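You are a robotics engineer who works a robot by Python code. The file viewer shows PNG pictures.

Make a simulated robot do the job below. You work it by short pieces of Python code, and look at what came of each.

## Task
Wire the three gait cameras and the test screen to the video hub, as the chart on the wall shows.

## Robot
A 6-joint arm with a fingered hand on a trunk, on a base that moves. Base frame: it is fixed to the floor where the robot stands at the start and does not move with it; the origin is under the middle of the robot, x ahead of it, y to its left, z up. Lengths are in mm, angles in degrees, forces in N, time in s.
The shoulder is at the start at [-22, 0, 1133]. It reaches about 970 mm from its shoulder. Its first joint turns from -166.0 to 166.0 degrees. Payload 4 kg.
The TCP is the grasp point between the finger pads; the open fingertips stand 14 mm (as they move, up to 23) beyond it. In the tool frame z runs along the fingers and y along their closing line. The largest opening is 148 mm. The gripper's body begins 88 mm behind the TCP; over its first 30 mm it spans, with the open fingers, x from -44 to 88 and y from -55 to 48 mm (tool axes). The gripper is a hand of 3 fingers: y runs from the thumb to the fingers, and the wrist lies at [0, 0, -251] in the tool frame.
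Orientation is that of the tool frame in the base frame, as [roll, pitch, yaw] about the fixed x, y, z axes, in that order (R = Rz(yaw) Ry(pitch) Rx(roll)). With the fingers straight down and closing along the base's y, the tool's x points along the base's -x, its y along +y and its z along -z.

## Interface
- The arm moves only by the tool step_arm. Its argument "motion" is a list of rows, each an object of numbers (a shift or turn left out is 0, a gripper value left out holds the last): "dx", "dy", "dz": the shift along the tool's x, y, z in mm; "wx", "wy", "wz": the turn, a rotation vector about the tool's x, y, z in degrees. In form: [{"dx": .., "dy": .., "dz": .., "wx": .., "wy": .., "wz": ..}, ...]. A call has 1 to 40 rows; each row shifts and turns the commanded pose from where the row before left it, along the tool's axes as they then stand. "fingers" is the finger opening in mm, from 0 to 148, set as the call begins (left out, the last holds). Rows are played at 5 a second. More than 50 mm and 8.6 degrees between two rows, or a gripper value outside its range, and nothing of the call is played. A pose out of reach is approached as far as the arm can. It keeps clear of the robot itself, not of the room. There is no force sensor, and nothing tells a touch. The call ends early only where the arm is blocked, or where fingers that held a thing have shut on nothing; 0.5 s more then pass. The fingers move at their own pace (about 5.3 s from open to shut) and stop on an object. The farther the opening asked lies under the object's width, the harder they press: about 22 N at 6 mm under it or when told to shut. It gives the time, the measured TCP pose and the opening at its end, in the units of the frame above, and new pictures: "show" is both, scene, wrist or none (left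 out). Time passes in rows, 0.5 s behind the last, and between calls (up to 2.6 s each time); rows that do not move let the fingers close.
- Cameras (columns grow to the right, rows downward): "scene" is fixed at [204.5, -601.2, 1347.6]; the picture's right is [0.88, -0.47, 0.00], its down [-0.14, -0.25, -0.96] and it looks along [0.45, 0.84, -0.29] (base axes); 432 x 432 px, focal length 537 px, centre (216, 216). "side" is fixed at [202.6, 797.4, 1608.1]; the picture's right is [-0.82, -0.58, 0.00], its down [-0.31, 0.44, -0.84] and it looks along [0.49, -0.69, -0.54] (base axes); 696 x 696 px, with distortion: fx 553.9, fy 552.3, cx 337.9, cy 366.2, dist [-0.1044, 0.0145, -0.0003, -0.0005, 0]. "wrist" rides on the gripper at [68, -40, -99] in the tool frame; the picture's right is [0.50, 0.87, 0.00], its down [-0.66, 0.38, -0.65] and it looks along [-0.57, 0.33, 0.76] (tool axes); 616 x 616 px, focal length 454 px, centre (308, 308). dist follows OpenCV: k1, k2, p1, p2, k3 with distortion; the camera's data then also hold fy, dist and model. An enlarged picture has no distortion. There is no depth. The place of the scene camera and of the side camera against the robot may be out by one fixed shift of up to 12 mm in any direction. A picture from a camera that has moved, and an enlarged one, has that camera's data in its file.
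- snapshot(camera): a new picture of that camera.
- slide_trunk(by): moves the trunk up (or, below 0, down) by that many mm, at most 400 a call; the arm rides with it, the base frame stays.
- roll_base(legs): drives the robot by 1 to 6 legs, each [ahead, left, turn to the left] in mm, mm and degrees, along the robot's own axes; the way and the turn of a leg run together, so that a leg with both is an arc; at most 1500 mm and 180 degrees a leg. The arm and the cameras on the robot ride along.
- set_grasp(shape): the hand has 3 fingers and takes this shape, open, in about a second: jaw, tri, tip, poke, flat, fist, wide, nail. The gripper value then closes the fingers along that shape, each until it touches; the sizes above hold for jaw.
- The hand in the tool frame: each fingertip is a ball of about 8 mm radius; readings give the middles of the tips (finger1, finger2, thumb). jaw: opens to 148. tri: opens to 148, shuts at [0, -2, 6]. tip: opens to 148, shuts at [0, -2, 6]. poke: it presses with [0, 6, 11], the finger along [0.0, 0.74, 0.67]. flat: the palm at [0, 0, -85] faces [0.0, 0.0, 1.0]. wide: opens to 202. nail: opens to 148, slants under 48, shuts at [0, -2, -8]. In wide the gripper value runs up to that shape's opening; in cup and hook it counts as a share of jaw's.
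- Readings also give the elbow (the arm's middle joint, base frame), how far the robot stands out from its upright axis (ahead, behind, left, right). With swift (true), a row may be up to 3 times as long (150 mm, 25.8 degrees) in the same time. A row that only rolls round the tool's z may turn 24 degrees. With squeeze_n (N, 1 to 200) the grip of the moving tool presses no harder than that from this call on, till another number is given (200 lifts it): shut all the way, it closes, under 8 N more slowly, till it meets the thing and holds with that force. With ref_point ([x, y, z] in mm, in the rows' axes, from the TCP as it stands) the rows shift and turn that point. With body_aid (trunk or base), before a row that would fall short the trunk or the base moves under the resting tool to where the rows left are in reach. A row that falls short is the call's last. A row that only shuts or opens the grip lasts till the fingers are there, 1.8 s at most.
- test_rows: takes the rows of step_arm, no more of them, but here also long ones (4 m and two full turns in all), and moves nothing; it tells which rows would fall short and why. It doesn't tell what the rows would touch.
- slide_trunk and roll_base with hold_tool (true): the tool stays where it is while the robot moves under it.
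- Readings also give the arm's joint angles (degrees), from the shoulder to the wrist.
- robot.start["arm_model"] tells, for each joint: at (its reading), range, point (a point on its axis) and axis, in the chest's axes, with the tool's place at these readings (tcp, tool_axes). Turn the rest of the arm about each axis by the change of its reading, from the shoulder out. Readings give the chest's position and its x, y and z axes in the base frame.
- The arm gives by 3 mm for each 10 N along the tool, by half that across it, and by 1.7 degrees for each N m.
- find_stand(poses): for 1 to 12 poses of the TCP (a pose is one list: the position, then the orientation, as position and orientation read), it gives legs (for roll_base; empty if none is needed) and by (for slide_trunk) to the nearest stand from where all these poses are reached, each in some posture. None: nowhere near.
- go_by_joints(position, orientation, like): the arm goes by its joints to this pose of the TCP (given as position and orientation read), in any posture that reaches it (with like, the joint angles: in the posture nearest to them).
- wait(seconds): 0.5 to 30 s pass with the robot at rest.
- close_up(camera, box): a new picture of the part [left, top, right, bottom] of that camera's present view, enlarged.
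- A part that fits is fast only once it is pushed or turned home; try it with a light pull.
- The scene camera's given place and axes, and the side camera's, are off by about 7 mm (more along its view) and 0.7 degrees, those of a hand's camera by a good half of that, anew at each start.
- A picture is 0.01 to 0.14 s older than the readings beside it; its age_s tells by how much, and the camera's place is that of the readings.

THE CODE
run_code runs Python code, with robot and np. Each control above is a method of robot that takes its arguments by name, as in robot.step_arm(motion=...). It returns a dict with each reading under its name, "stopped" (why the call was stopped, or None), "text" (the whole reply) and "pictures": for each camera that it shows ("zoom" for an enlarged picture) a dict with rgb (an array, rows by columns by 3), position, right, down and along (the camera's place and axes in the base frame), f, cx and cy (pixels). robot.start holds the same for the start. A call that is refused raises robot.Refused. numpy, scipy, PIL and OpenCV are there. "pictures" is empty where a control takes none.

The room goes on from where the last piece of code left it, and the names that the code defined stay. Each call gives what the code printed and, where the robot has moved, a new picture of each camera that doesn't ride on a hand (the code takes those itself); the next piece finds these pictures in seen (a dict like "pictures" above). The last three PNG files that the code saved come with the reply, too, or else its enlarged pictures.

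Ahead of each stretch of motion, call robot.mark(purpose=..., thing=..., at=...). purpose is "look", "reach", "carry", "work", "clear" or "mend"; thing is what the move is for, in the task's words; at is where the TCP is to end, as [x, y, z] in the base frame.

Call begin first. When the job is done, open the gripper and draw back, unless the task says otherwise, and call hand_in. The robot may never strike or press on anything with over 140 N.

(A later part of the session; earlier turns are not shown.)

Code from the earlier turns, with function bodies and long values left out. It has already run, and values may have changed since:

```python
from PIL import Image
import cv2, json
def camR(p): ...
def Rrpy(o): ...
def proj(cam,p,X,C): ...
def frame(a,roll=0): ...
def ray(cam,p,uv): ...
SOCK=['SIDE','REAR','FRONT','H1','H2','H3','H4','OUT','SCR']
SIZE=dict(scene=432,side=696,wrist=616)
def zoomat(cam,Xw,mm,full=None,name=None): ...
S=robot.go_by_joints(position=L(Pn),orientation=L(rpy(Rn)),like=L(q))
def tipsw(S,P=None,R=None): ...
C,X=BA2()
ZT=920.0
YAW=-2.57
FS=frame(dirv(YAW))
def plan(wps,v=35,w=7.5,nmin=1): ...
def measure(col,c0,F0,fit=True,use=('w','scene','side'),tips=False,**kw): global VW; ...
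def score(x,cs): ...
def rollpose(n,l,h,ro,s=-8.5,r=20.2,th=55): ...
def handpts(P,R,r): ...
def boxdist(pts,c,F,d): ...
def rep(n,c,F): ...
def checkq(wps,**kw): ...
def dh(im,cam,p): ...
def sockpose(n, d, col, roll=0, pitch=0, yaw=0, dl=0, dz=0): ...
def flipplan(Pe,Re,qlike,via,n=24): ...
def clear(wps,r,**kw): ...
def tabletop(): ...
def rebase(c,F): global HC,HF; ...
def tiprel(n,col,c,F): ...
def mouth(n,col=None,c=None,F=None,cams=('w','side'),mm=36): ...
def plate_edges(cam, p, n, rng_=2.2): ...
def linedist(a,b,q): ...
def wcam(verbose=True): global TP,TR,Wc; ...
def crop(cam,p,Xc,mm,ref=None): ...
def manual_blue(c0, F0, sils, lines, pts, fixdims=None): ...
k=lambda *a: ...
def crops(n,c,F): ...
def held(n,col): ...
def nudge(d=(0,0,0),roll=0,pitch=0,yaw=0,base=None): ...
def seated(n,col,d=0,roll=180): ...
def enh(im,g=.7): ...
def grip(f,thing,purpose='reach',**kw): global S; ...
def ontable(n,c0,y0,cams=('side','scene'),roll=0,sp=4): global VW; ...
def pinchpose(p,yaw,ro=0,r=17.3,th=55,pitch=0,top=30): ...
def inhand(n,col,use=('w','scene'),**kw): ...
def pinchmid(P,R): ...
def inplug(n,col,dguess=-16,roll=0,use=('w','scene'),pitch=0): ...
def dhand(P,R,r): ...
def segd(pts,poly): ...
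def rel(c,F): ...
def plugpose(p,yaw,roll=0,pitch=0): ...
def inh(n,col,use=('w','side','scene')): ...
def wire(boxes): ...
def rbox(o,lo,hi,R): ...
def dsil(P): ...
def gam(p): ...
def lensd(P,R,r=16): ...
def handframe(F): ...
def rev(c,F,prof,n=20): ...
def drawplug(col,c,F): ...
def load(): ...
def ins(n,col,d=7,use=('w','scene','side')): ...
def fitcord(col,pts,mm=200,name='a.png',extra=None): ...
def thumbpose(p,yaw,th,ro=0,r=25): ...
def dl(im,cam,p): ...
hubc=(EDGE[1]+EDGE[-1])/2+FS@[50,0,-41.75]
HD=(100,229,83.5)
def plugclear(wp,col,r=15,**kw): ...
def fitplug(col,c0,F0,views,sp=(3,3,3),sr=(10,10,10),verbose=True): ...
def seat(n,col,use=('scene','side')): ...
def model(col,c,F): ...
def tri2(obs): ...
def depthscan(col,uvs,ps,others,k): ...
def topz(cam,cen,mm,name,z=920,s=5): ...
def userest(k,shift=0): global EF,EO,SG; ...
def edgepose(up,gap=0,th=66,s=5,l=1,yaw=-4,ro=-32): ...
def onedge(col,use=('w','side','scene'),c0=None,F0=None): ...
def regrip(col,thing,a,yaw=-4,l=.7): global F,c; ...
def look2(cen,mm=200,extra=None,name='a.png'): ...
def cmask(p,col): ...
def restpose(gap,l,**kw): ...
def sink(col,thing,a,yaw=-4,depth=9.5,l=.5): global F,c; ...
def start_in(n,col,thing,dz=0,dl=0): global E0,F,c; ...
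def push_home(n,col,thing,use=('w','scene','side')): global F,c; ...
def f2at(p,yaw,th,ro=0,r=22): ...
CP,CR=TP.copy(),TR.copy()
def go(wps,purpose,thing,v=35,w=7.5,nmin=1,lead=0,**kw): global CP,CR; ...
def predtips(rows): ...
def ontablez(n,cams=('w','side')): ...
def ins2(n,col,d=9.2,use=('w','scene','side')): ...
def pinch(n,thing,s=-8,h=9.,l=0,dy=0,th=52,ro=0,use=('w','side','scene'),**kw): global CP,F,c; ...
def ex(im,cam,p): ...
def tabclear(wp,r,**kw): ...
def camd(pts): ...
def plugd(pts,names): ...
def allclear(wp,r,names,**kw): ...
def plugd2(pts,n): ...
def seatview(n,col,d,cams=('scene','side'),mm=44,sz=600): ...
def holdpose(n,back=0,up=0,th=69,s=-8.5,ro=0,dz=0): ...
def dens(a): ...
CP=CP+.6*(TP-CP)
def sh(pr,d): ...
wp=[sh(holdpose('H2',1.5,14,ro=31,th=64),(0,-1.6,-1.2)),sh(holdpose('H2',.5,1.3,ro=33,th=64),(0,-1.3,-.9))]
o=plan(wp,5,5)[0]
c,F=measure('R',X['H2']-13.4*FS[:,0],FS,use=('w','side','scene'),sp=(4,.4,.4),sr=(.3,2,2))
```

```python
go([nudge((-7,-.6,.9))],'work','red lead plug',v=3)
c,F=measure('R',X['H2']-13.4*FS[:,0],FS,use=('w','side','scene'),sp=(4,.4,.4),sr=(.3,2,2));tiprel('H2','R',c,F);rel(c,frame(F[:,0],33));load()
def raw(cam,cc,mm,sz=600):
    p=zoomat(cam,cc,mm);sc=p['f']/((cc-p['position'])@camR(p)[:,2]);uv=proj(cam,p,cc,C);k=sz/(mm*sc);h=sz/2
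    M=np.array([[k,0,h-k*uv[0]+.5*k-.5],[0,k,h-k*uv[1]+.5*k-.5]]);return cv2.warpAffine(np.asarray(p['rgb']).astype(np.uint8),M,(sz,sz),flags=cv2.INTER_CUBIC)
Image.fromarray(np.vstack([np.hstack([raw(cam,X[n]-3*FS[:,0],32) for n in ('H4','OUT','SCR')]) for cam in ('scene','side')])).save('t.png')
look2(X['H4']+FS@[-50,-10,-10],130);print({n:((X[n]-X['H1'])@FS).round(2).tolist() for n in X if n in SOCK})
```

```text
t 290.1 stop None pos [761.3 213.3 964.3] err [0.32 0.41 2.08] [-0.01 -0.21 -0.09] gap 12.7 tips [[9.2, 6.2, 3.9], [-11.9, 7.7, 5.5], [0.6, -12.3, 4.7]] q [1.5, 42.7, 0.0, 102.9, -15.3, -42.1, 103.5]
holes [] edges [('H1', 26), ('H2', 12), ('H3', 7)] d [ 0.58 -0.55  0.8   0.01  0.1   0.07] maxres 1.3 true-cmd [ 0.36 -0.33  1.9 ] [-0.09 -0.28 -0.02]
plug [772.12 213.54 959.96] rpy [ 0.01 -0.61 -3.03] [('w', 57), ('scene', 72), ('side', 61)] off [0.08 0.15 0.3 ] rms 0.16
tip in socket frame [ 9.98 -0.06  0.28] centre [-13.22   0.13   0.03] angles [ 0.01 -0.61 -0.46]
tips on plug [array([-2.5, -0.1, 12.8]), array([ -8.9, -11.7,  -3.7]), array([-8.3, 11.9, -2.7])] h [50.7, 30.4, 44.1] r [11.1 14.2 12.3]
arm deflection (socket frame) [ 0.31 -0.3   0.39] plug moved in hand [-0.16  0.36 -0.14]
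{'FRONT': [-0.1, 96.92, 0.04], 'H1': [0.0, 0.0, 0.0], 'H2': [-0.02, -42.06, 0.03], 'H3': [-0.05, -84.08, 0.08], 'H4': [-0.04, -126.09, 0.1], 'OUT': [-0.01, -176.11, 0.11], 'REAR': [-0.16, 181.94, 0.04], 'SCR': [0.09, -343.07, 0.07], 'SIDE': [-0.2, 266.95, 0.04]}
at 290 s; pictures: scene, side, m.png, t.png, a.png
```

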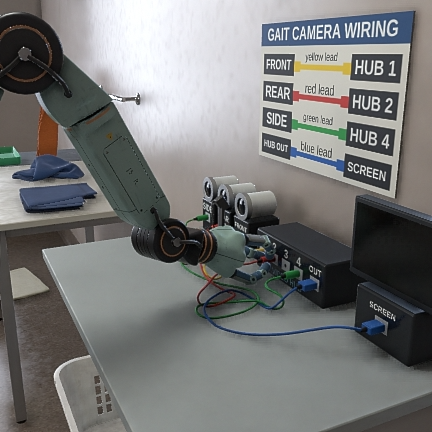

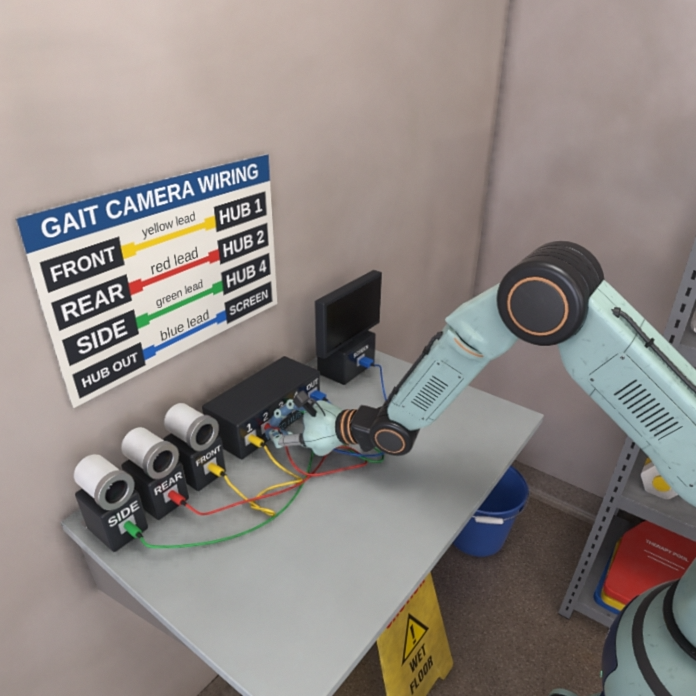

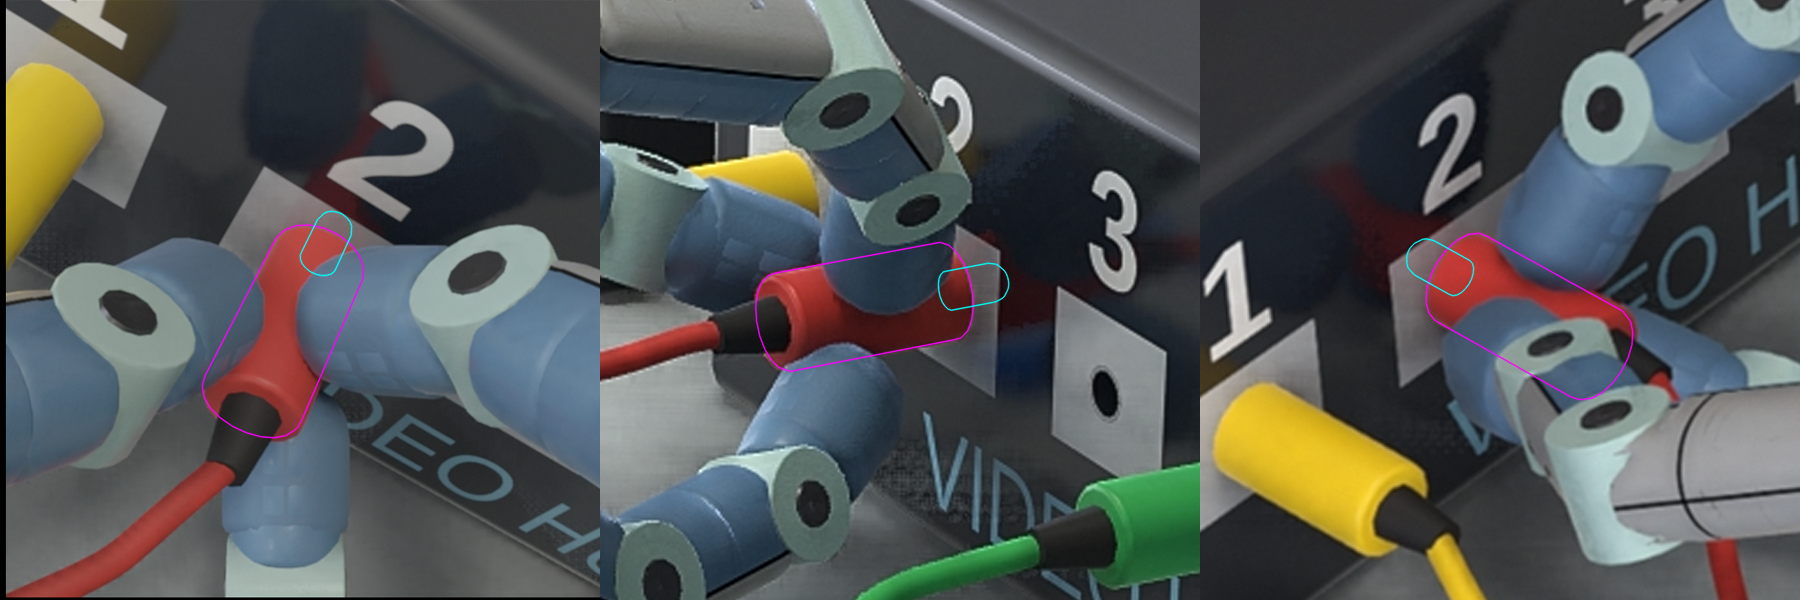

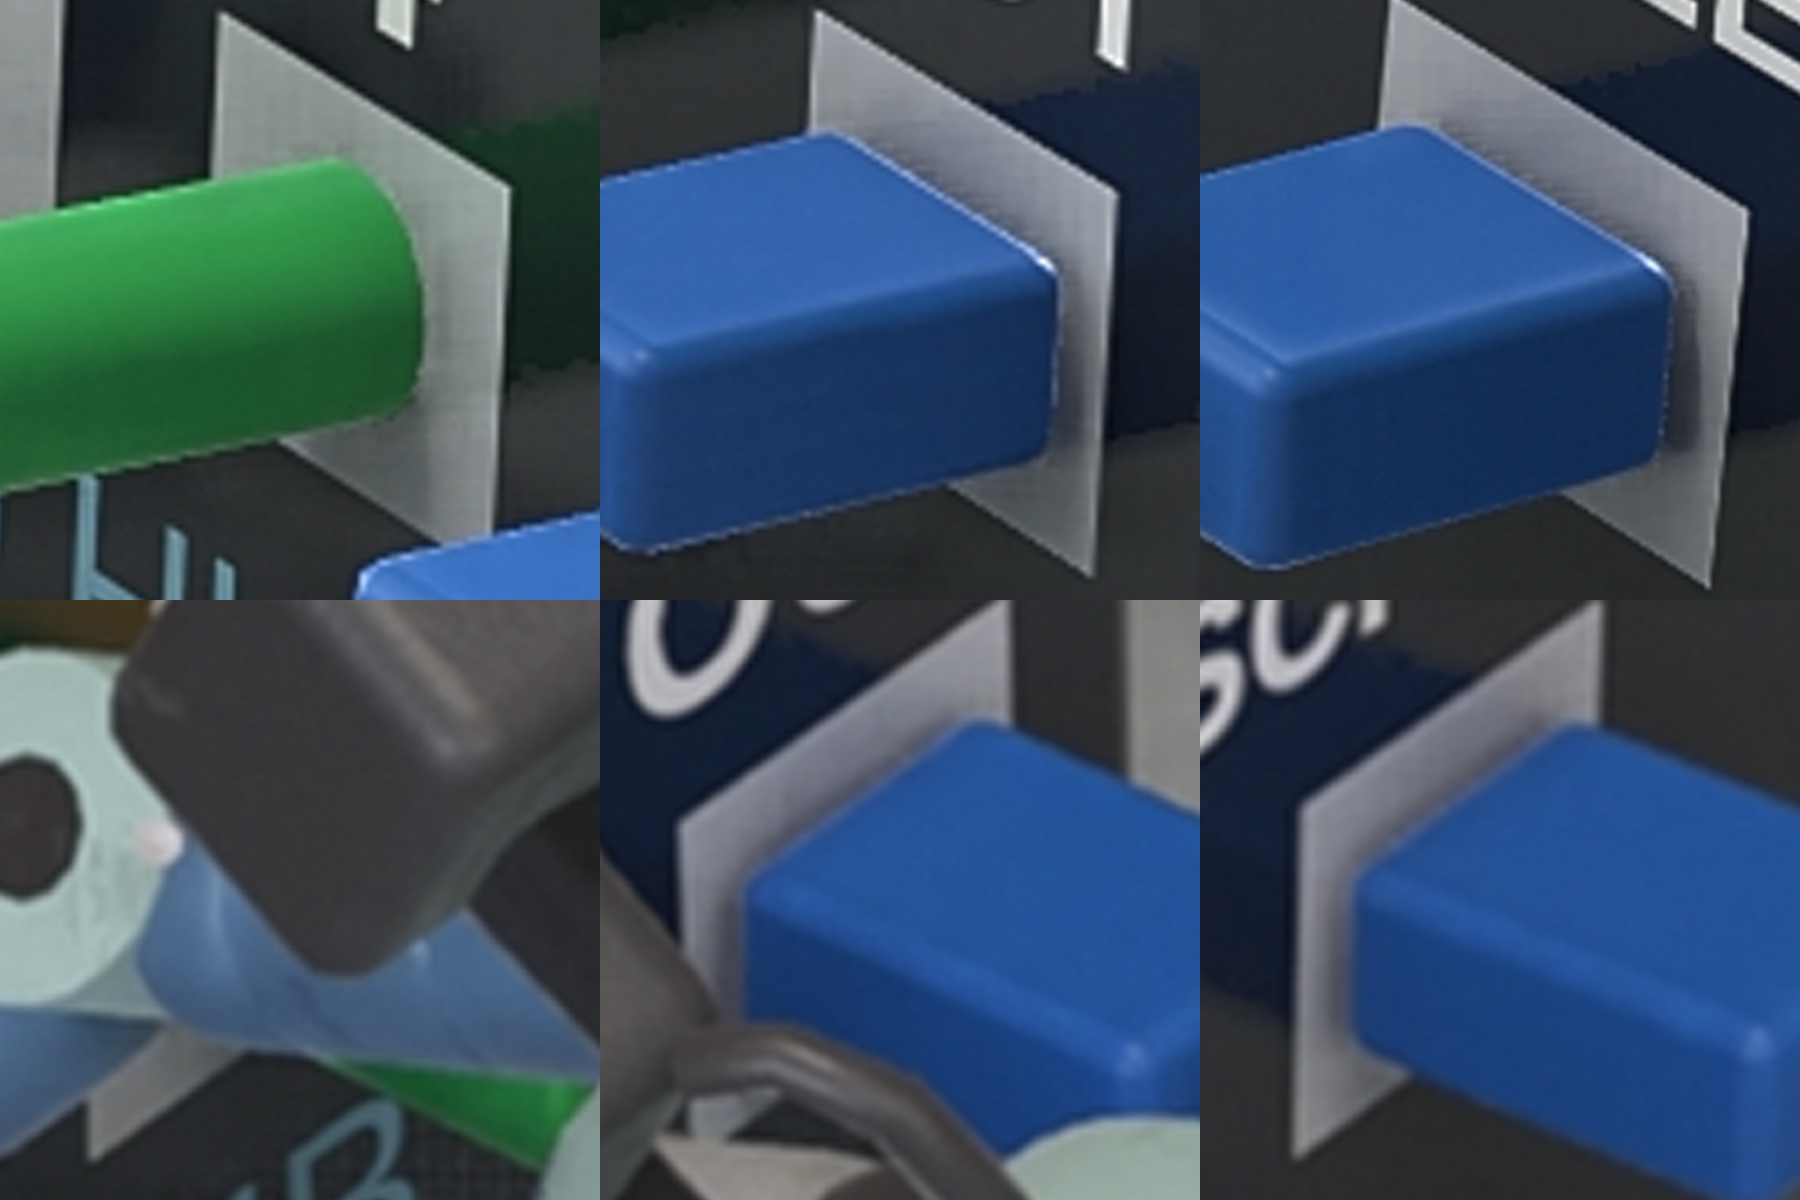

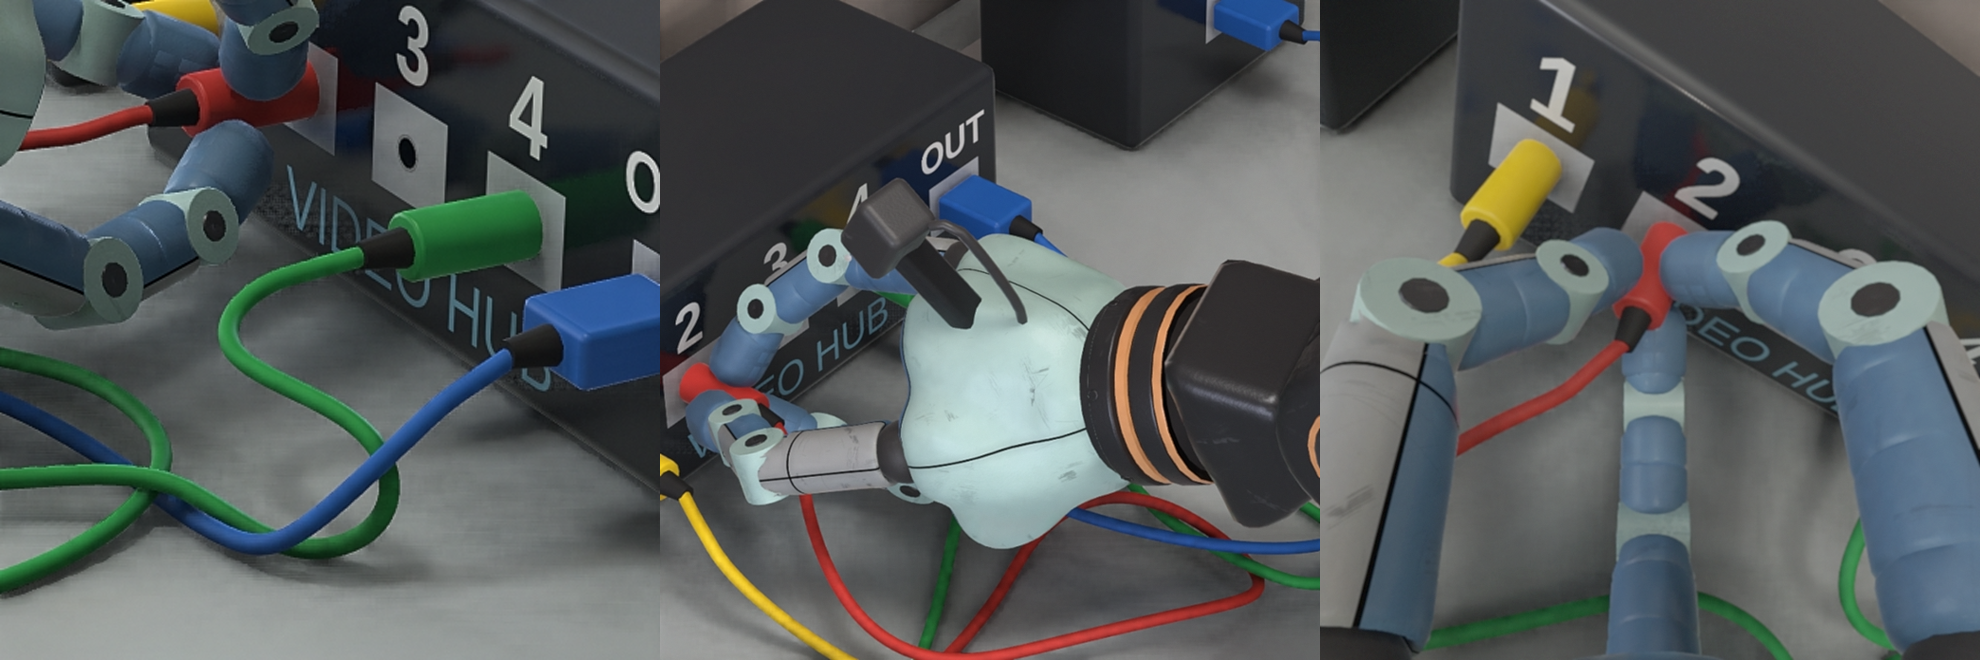

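```python
def bluepose(n,back=0,up=0,th=70,s=-9,ro=0): return pinchpose(X[n]+FS@[-13.7+s-back,0,up],YAW,ro=ro,r=18,th=th)
for th in (66,70,74):
    P,R=bluepose('OUT',th=th)
    print(th,[(r,plugd2(handpts(P,R,r),'H4'),round(boxdist(handpts(P,R,r),hubc,FS,HD),1),round(boxdist(handpts(P,R,r),X['OUT']-13.7*FS[:,0],FS,(27.3,20.25,11.5)),1)) for r in (18,22,23.5)],((handpts(P,R,22)[[55,63]]-X['OUT'])@FS).round(0).tolist())
u=FS@Rrpy([33,0,0])[:,2]
wp=[(CP+9*u-2*FS[:,0],CR),(CP+FS@[-10,-14,36],nudge(roll=-8)[1]),pinchpose(X['H4']+FS@[-36,0,52],YAW,ro=6,r=18,th=68),bluepose('OUT',5,34),bluepose('OUT',2,17)]
o=plan(wp,14,6)[0];checkq(wp,v=14,w=6)
for n in ('H1','H2','H4'): print(n,[min(plugd2(handpts(P,R,22),n)) for P,R in o])
print([round(boxdist(handpts(P,R,22),hubc,FS,HD)) for P,R in o])
```

```text
66 [(18, (18.5, 17.6), np.float64(11.7), np.float64(5.5)), (22, (16.6, 15.1), np.float64(10.1), np.float64(8.9)), (23.5, (16.0, 14.3), np.float64(9.5), np.float64(10.2))] [[-72.0, 43.0, 5.0], [-40.0, 32.0, -3.0]]
70 [(18, (18.5, 17.6), np.float64(13.5), np.float64(5.5)), (22, (16.6, 15.2), np.float64(12.1), np.float64(8.9)), (23.5, (16.0, 14.5), np.float64(11.6), np.float64(10.2))] [[-73.0, 43.0, 1.0], [-40.0, 32.0, -4.0]]
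74 [(18, (18.5, 17.7), np.float64(15.3), np.float64(5.5)), (22, (16.6, 15.4), np.float64(14.2), np.float64(8.9)), (23.5, (16.0, 14.7), np.float64(13.7), np.float64(10.2))] [[-73.0, 43.0, -2.0], [-40.0, 32.0, -5.0]]
n 16 q end [ 11.  40. 104. -13. -42.  68.] min [  1.  34. 103. -16. -42.  68.] max [ 11.  43. 108.  -9. -36. 104.] min|J6| 36.0
H1 [11.4, 18.6, 30.3, 40.7, 49.6, 60.3, 71.9, 84.5, 96.8, 107.8, 120.3, 132.0, 138.9, 137.9, 135.9, 135.3]
H2 [13.2, 11.4, 14.5, 25.2, 33.2, 39.5, 48.3, 57.8, 66.5, 74.4, 84.1, 94.3, 100.4, 98.8, 96.4, 95.7]
H4 [61.1, 56.2, 50.5, 47.7, 43.0, 38.1, 37.0, 38.6, 42.3, 47.4, 42.1, 39.0, 35.8, 28.7, 21.9, 19.8]
[10, 12, 16, 21, 27, 33, 37, 37, 37, 37, 35, 32, 30, 22, 16, 14]
at 290 s; pictures: none, as the robot has not moved
```

```python
go(wp,'reach','blue lead plug',v=14,w=6,lead=3,fingers=27)
wcam();c,F=X['OUT']-13.7*FS[:,0],FS;rel(c,F);look2(X['OUT']+FS@[-40,25,0],130)
Image.fromarray(np.hstack([seatview('H1','Y',-13.4),seatview('H2','R',-13.4),seatview('OUT','B',-13.55)])).save('t.png')
```

```text
t 294.9 stop None pos [752.6  80.2 988.7] err [0.52 0.08 1.19] [ 0.06 -0.15 -0.01] gap 29.2 tips [[17.7, 10.5, 5.0], [-18.9, 11.2, 5.0], [0.2, -21.7, 6.0]] q [11.1, 40.2, 0.0, 104.4, -12.6, -42.4, 67.8]
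holes [] edges [('H4', 26), ('SCR', 10)] d [ 0.31  0.07  0.01 -0.07  0.04  0.02] maxres 0.6 true-cmd [ 0.4  -0.29  0.89] [ 0.01 -0.18 -0.11]
tips on plug [array([-1.5, -0.5, 46.1]), array([-12.1, -19.4,  16.6]), array([-11.1,  18.6,  16.3])] h [86.1, 56.6, 56.3] r [20.6 22.  21.7]
at 295 s; pictures: scene, side, a.png, t.png
```

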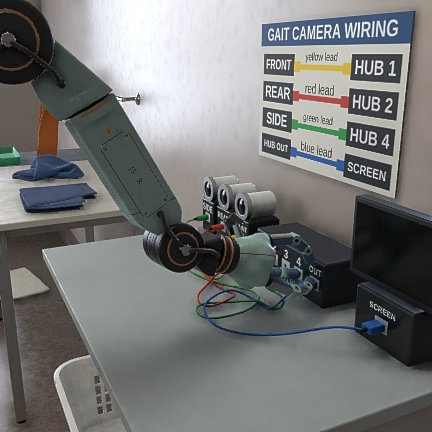

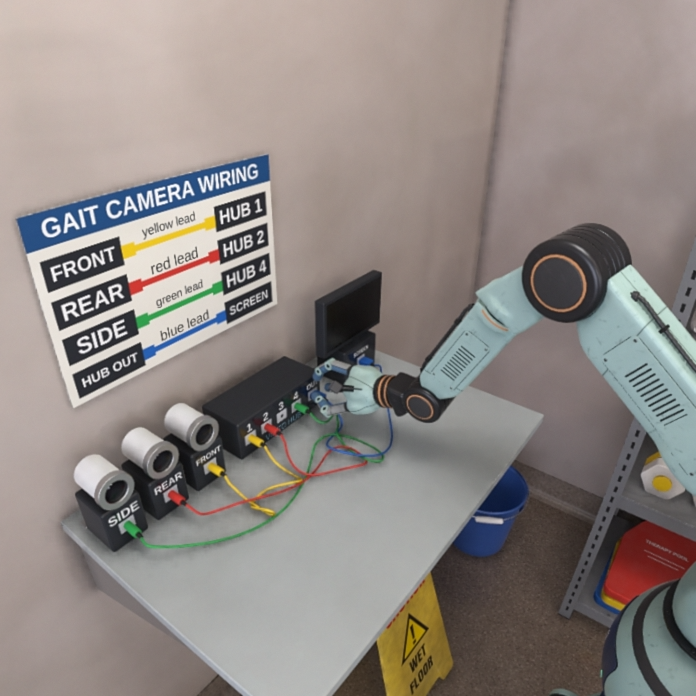

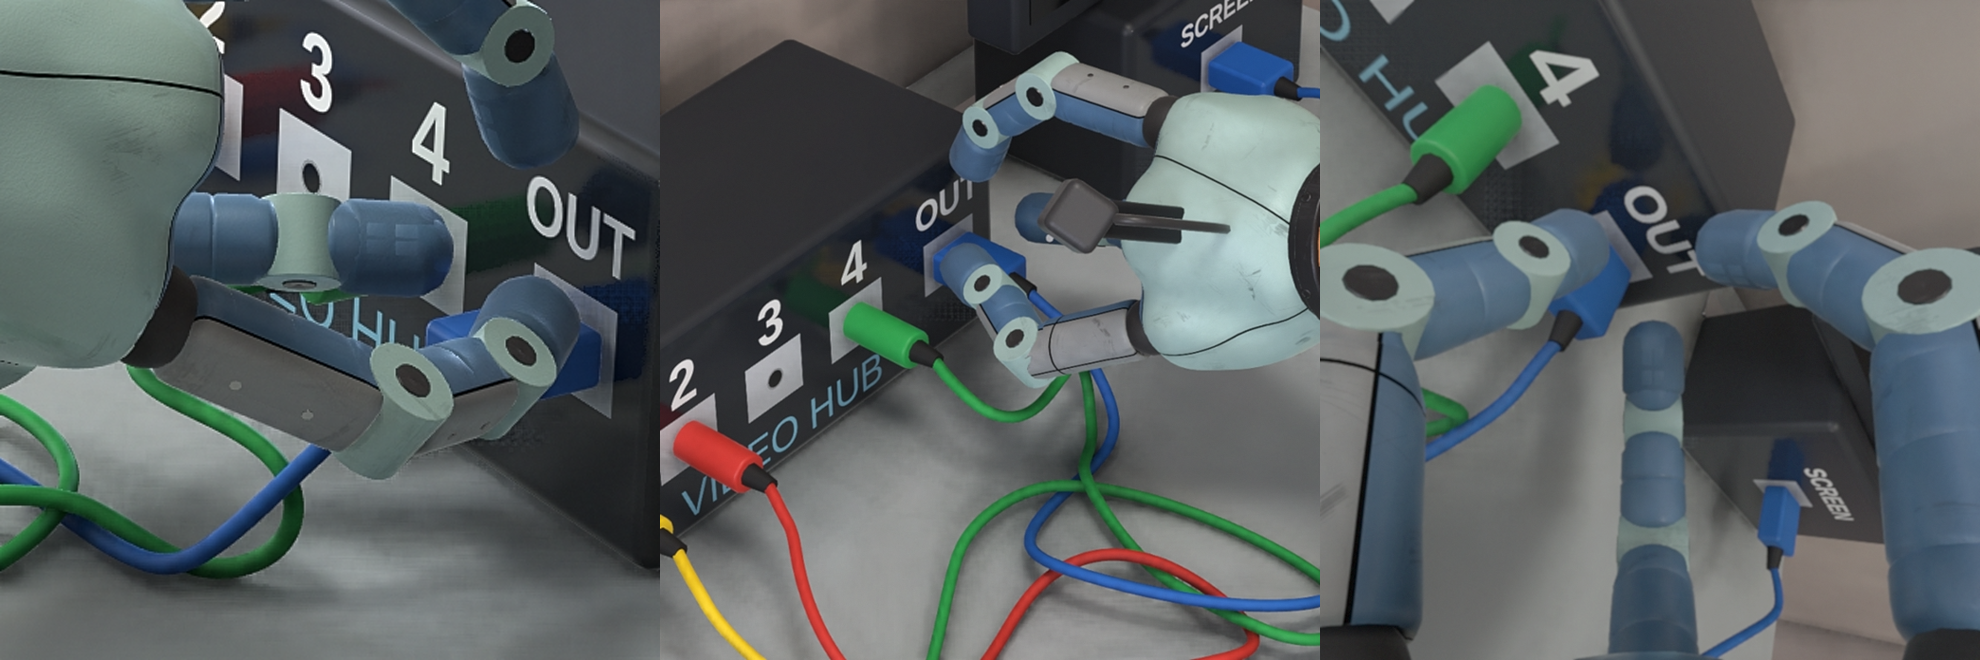

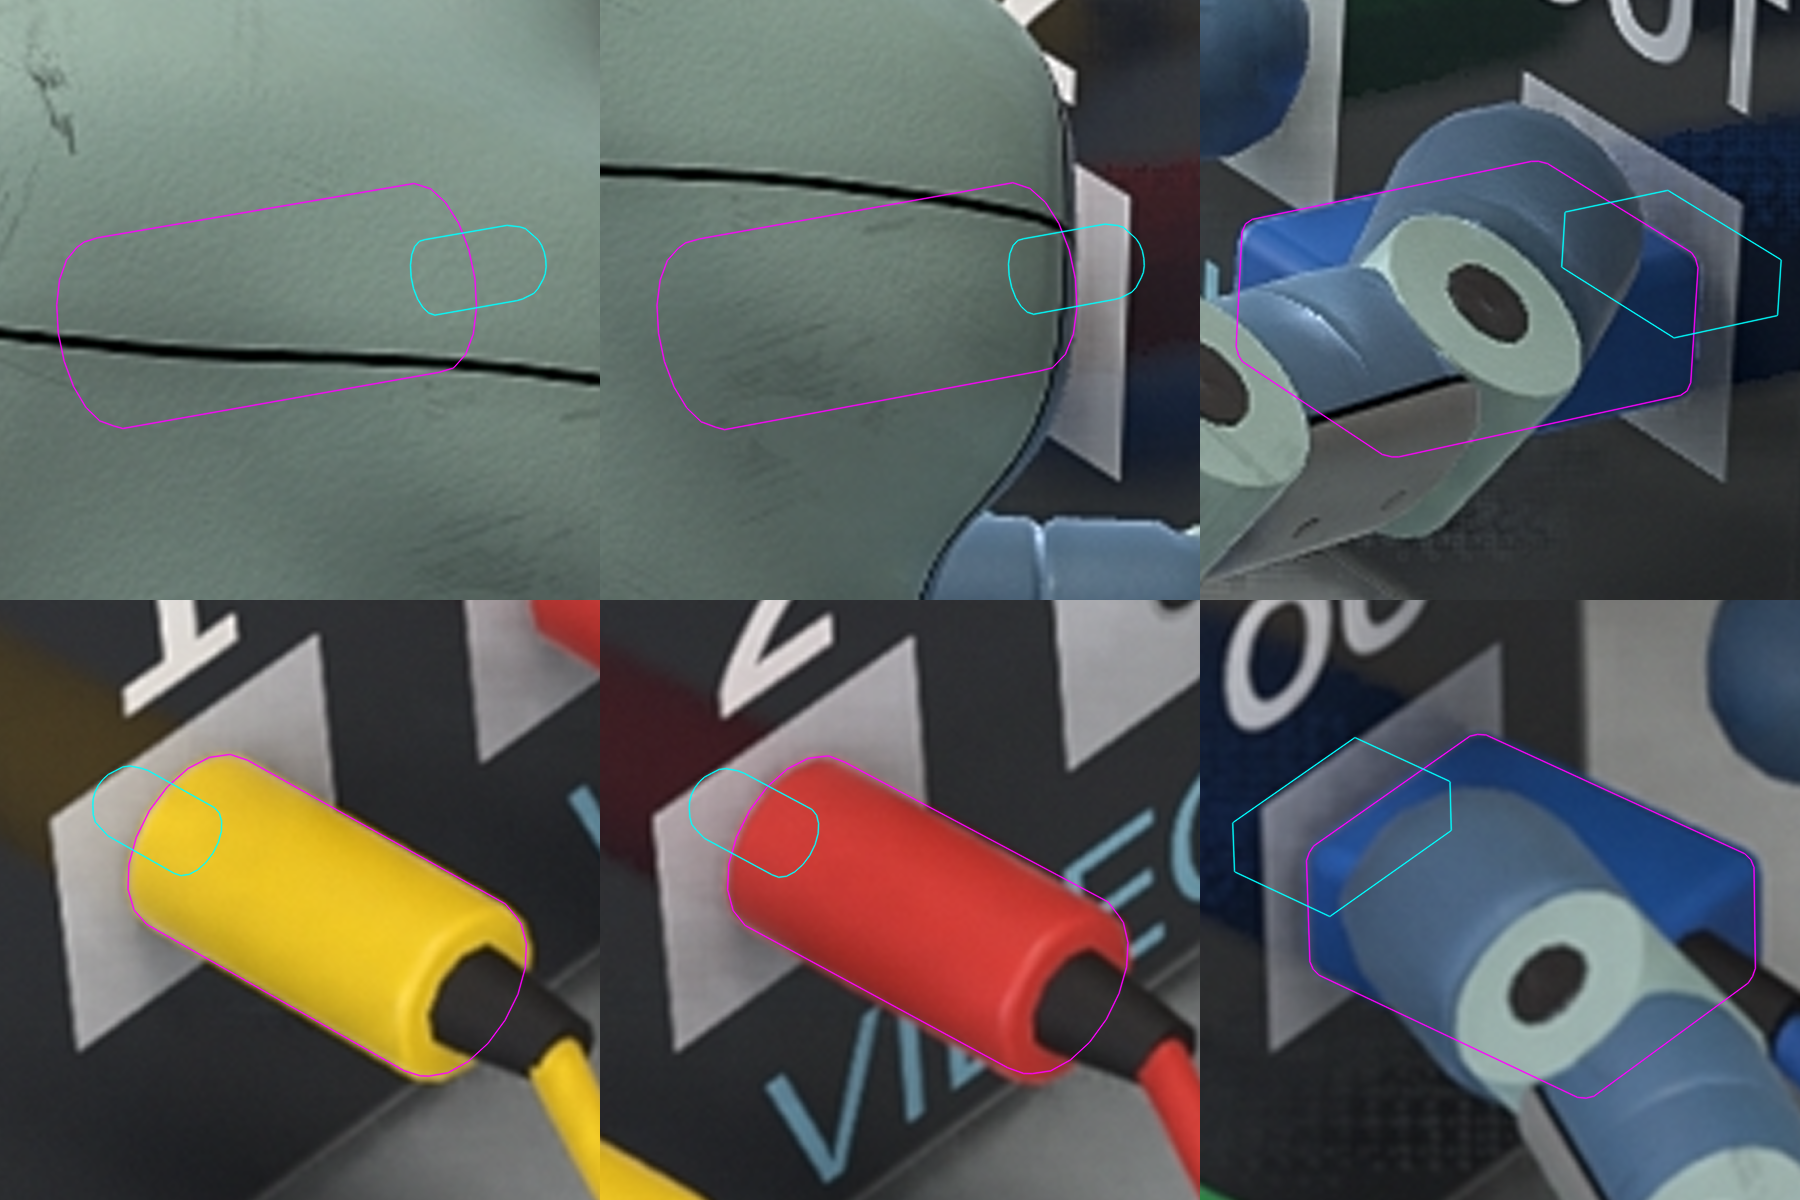

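```python
p1=zoomat('scene',X['H4']+FS@[-50,-10,-10],130);p2=zoomat('side',X['OUT']+FS@[-40,25,0],130)
sc_=np.array([(360,257),(320,265),(280,279),(245,300),(229,330),(240,358),(290,385),(345,417),(380,455),(390,490)],float)*SIZE['scene']/660
sd_=(np.array([(938,364),(955,387),(980,407),(1005,417),(1030,411),(1048,394),(1058,378)],float)-[660,0])*SIZE['side']/660
GC=[]
for uv in sd_:
    o,d=ray('side',p2,uv);zs=np.arange(921,966,.5);Ps=o+np.outer((zs-o[2])/d[2],d);q=proj('scene',p1,Ps,C)
    e=np.linalg.norm(q[:,None]-dens(sc_)[None],axis=2).min(1);GC.append(Ps[e.argmin()]);print((GC[-1]-X['OUT'])@FS,e.min().round(1))
GC=dens(np.array(GC))
for th in (66,68,70):
    for up in (0,1):
        hp=handpts(*bluepose('OUT',0,up,th=th),21.7);print(th,up,np.linalg.norm(hp[:,None]-GC[None],axis=2).min().round(1))
```

```text
[-37.97  51.23  -0.51] 0.3
[-48.71  55.03  -3.01] 0.5
[-59.96  55.34  -6.01] 1.4
[-46.05  25.64 -35.51] 0.5
[-70.67  41.67 -11.01] 0.4
[-75.3   37.54  -4.01] 0.4
[-76.51  33.56   0.99] 0.3
66 0 10.4
66 1 11.1
68 0 9.3
68 1 9.9
70 0 8.2
70 1 8.8
at 295 s; pictures: 2920_zoom.png, 2922_zoom.png
```

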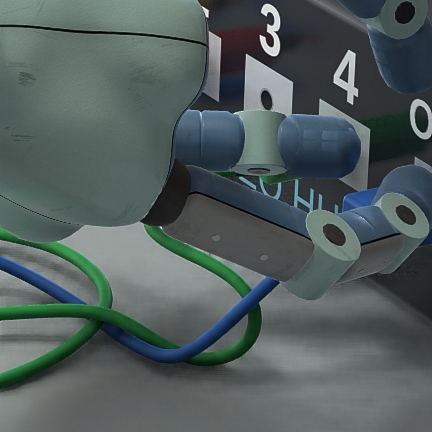

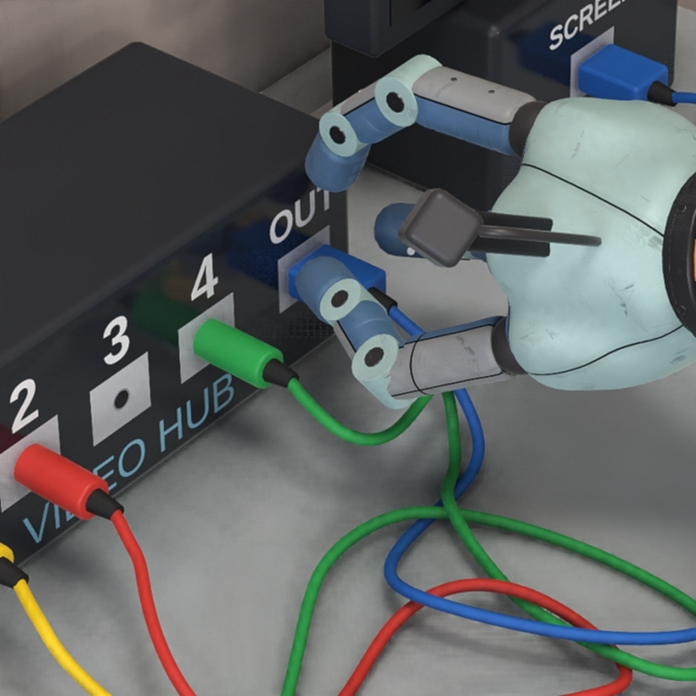

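```python
CP=CP+.6*(TP-CP)
go([bluepose('OUT',0,0,th=67.5,s=-8.5)],'reach','blue lead plug',v=5,w=5)
wcam();rel(c,F);look2(X['OUT']+FS@[-40,25,0],130)
sv1=seatview('OUT','B',-13.55);Image.fromarray(np.hstack([seatview('H4','G',-13.4),sv1])).save('t.png')
```

```text
t 296.3 stop None pos [756.   80.3 971.7] err [0.96 0.31 1.08] [ 0.32 -0.34 -0.1 ] gap 29.2 tips [[17.7, 10.5, 5.0], [-18.9, 11.2, 5.0], [0.2, -21.7, 6.0]] q [10.9, 41.7, 0.0, 102.7, -12.9, -39.9, 68.4]
holes [] edges [('H4', 27), ('OUT', 12), ('SCR', 10)] d [-1.07 -0.22  0.16  0.02 -0.04  0.02] maxres 1.8 true-cmd [0.68 0.41 0.6 ] [ 0.27 -0.28 -0.13]
tips on plug [array([ 2.5,  0.1, 28.4]), array([ -9.4, -18.7,  -0.7]), array([-8.4, 19.4, -0.9])] h [68.4, 39.3, 39.2] r [20.6 22.  21.7]
at 296 s; pictures: scene, side, a.png, t.png
```

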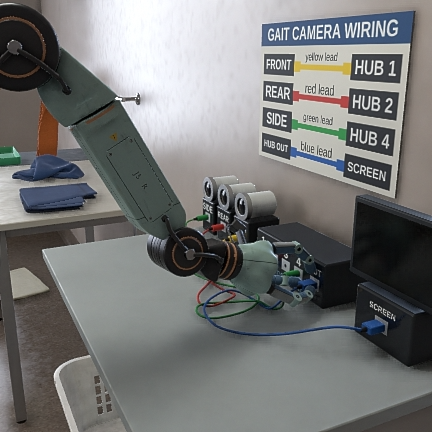

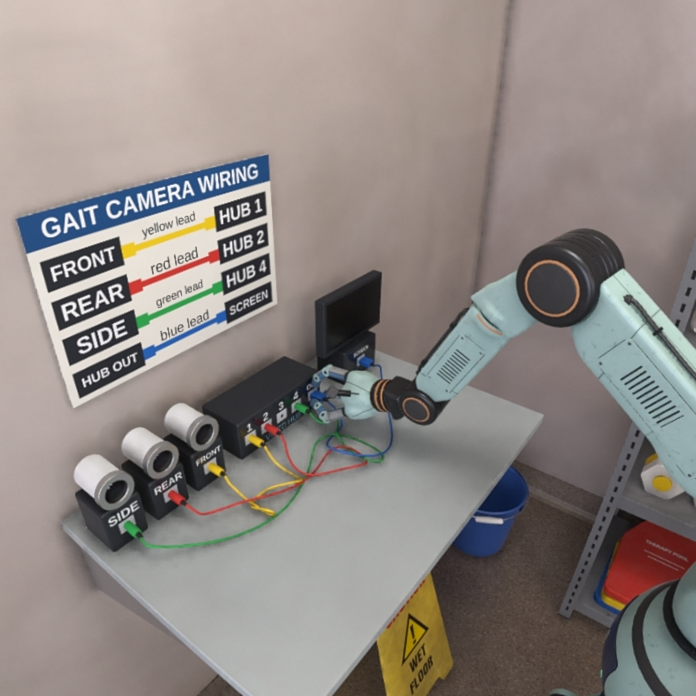

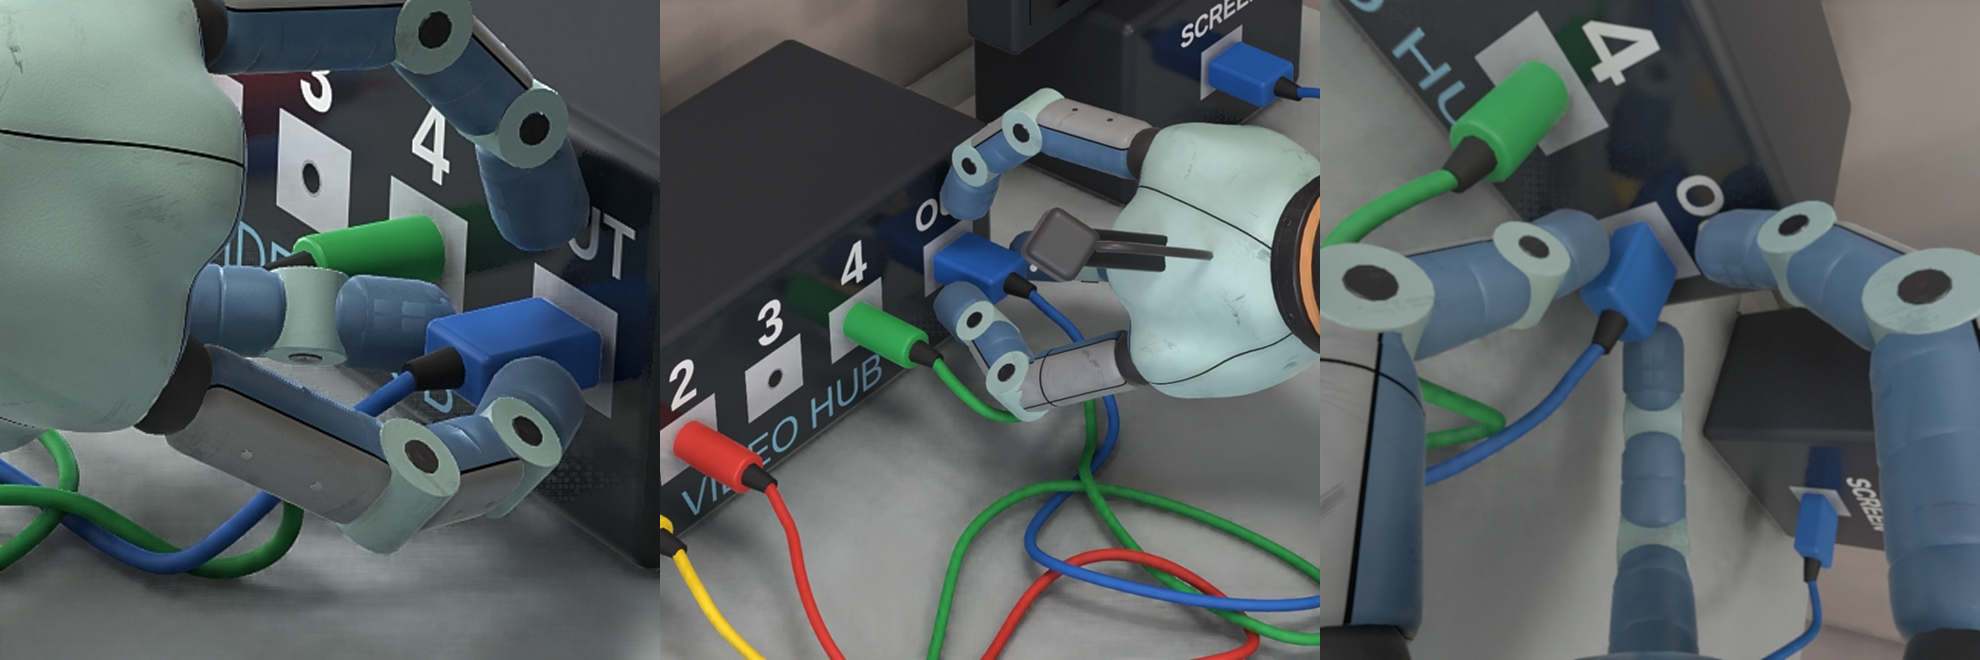

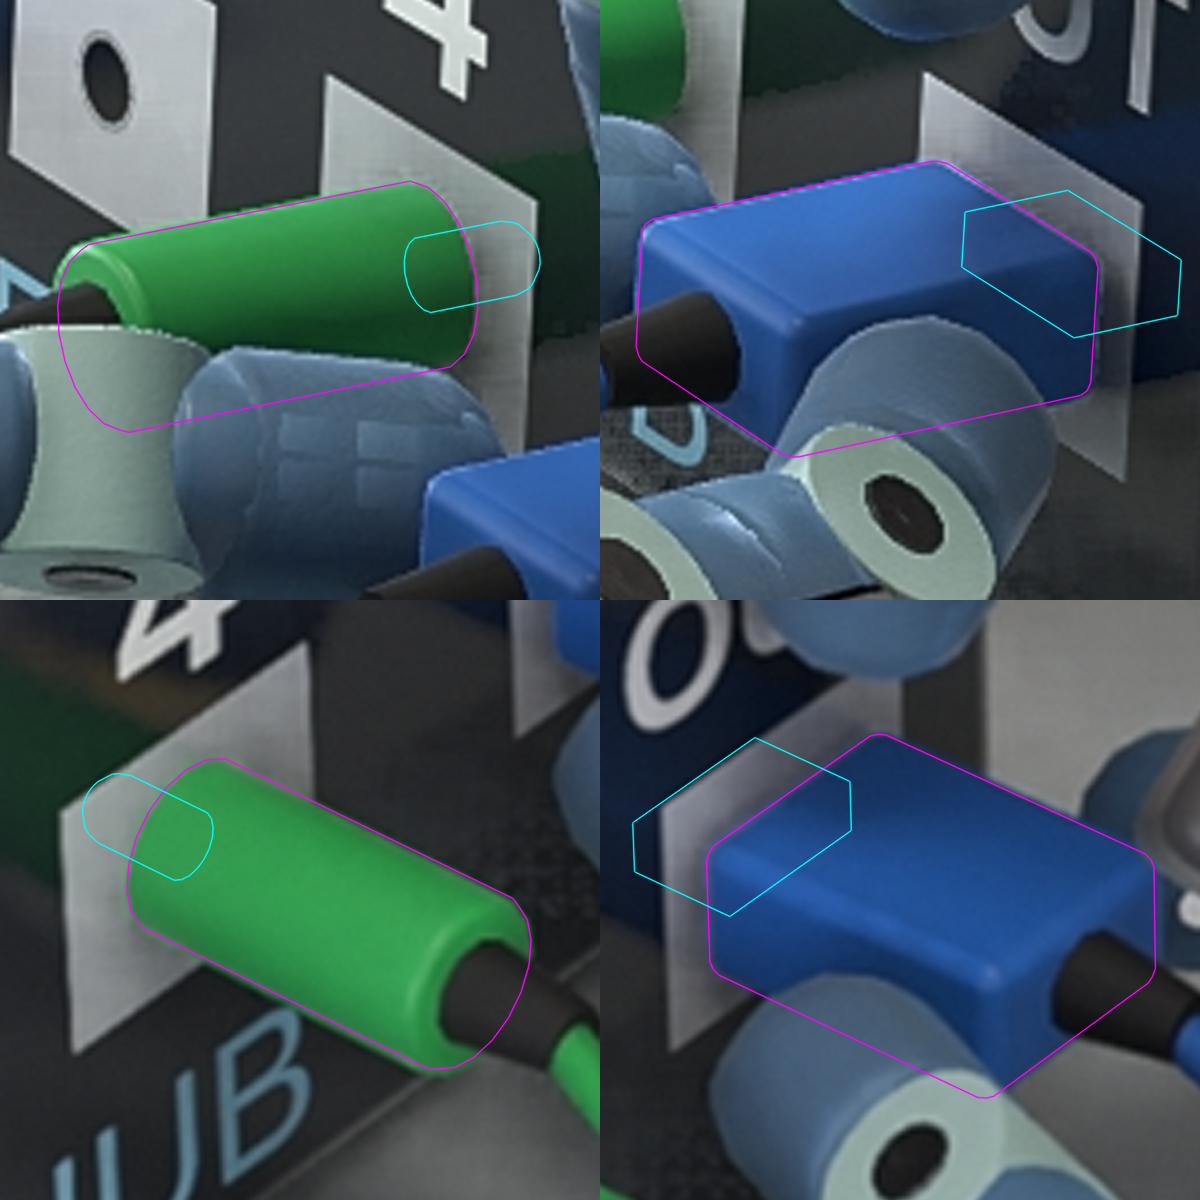

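```python
go([nudge((0,-.3,-1.2))],'reach','blue lead plug',v=3,nmin=3,fingers=12,squeeze_n=16)
wcam();rel(c,F);rebase(c,F);E0=TP-CP;sv2=seatview('OUT','B',-13.55)
t_=np.array([F.T@(t-c) for t in tipsw(S,TP,TR)])
if abs(t_[1:,2]).max()<3 and abs(t_[1:,1]).max()<17.5:
    go([nudge((7,0,-1.2))],'work','blue lead plug',v=2.5)
    wcam();rel(c,F);load()
Image.fromarray(np.hstack([sv1,sv2,seatview('OUT','B',-13.55)])).save('t.png')
```

```text
t 297.8 stop None pos [755.4  79.8 969.8] err [0.37 0.11 0.38] [-0.12 -0.09 -0.18] gap 20.4 tips [[2.3, 1.3, -1.2], [-15.2, 11.3, 5.0], [0.4, -15.5, 4.8]] q [10.9, 41.8, 0.0, 102.6, -12.7, -39.7, 67.9]
holes [] edges [('H4', 26), ('OUT', 5), ('SCR', 10)] d [-0.42  0.2  -1.05 -0.18  0.03 -0.  ] maxres 1.8 true-cmd [1.07 0.79 0.39] [-0.15 -0.11 -0.13]
tips on plug [array([-9.7,  0.6, 12.7]), array([ -7.8, -16.9,   1. ]), array([-7.9, 14.1,  1.1])] h [52.7, 41.0, 41.1] r [ 2.6 18.9 15.5]
t 298.9 stop None pos [757.5  80.8 969. ] err [-4.52  1.42  0.78] [-0.22  0.28  0.14] gap 21.0 tips [[2.0, 0.7, -1.7], [-15.1, 9.8, 4.7], [0.0, -17.4, 5.0]] q [10.9, 42.1, 0.0, 101.9, -12.8, -38.9, 68.0]
holes [] edges [('H4', 25), ('OUT', 5), ('SCR', 10)] d [ 0.59 -1.13  0.45  0.01  0.04  0.01] maxres 1.9 true-cmd [-4.84  0.84  1.53] [-0.16  0.14 -0.11]
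tips on plug [array([-9.2,  0.7, 12.3]), array([ -7.3, -15.7,   0.4]), array([-7.2, 15.4, -0.3])] h [52.3, 40.4, 39.8] r [ 2.1 18.  17.4]
arm deflection (socket frame) [-5.91 -0.21  1.14] plug moved in hand [-1.09  0.21  0.06]
at 299 s; pictures: scene, side, t.png
```

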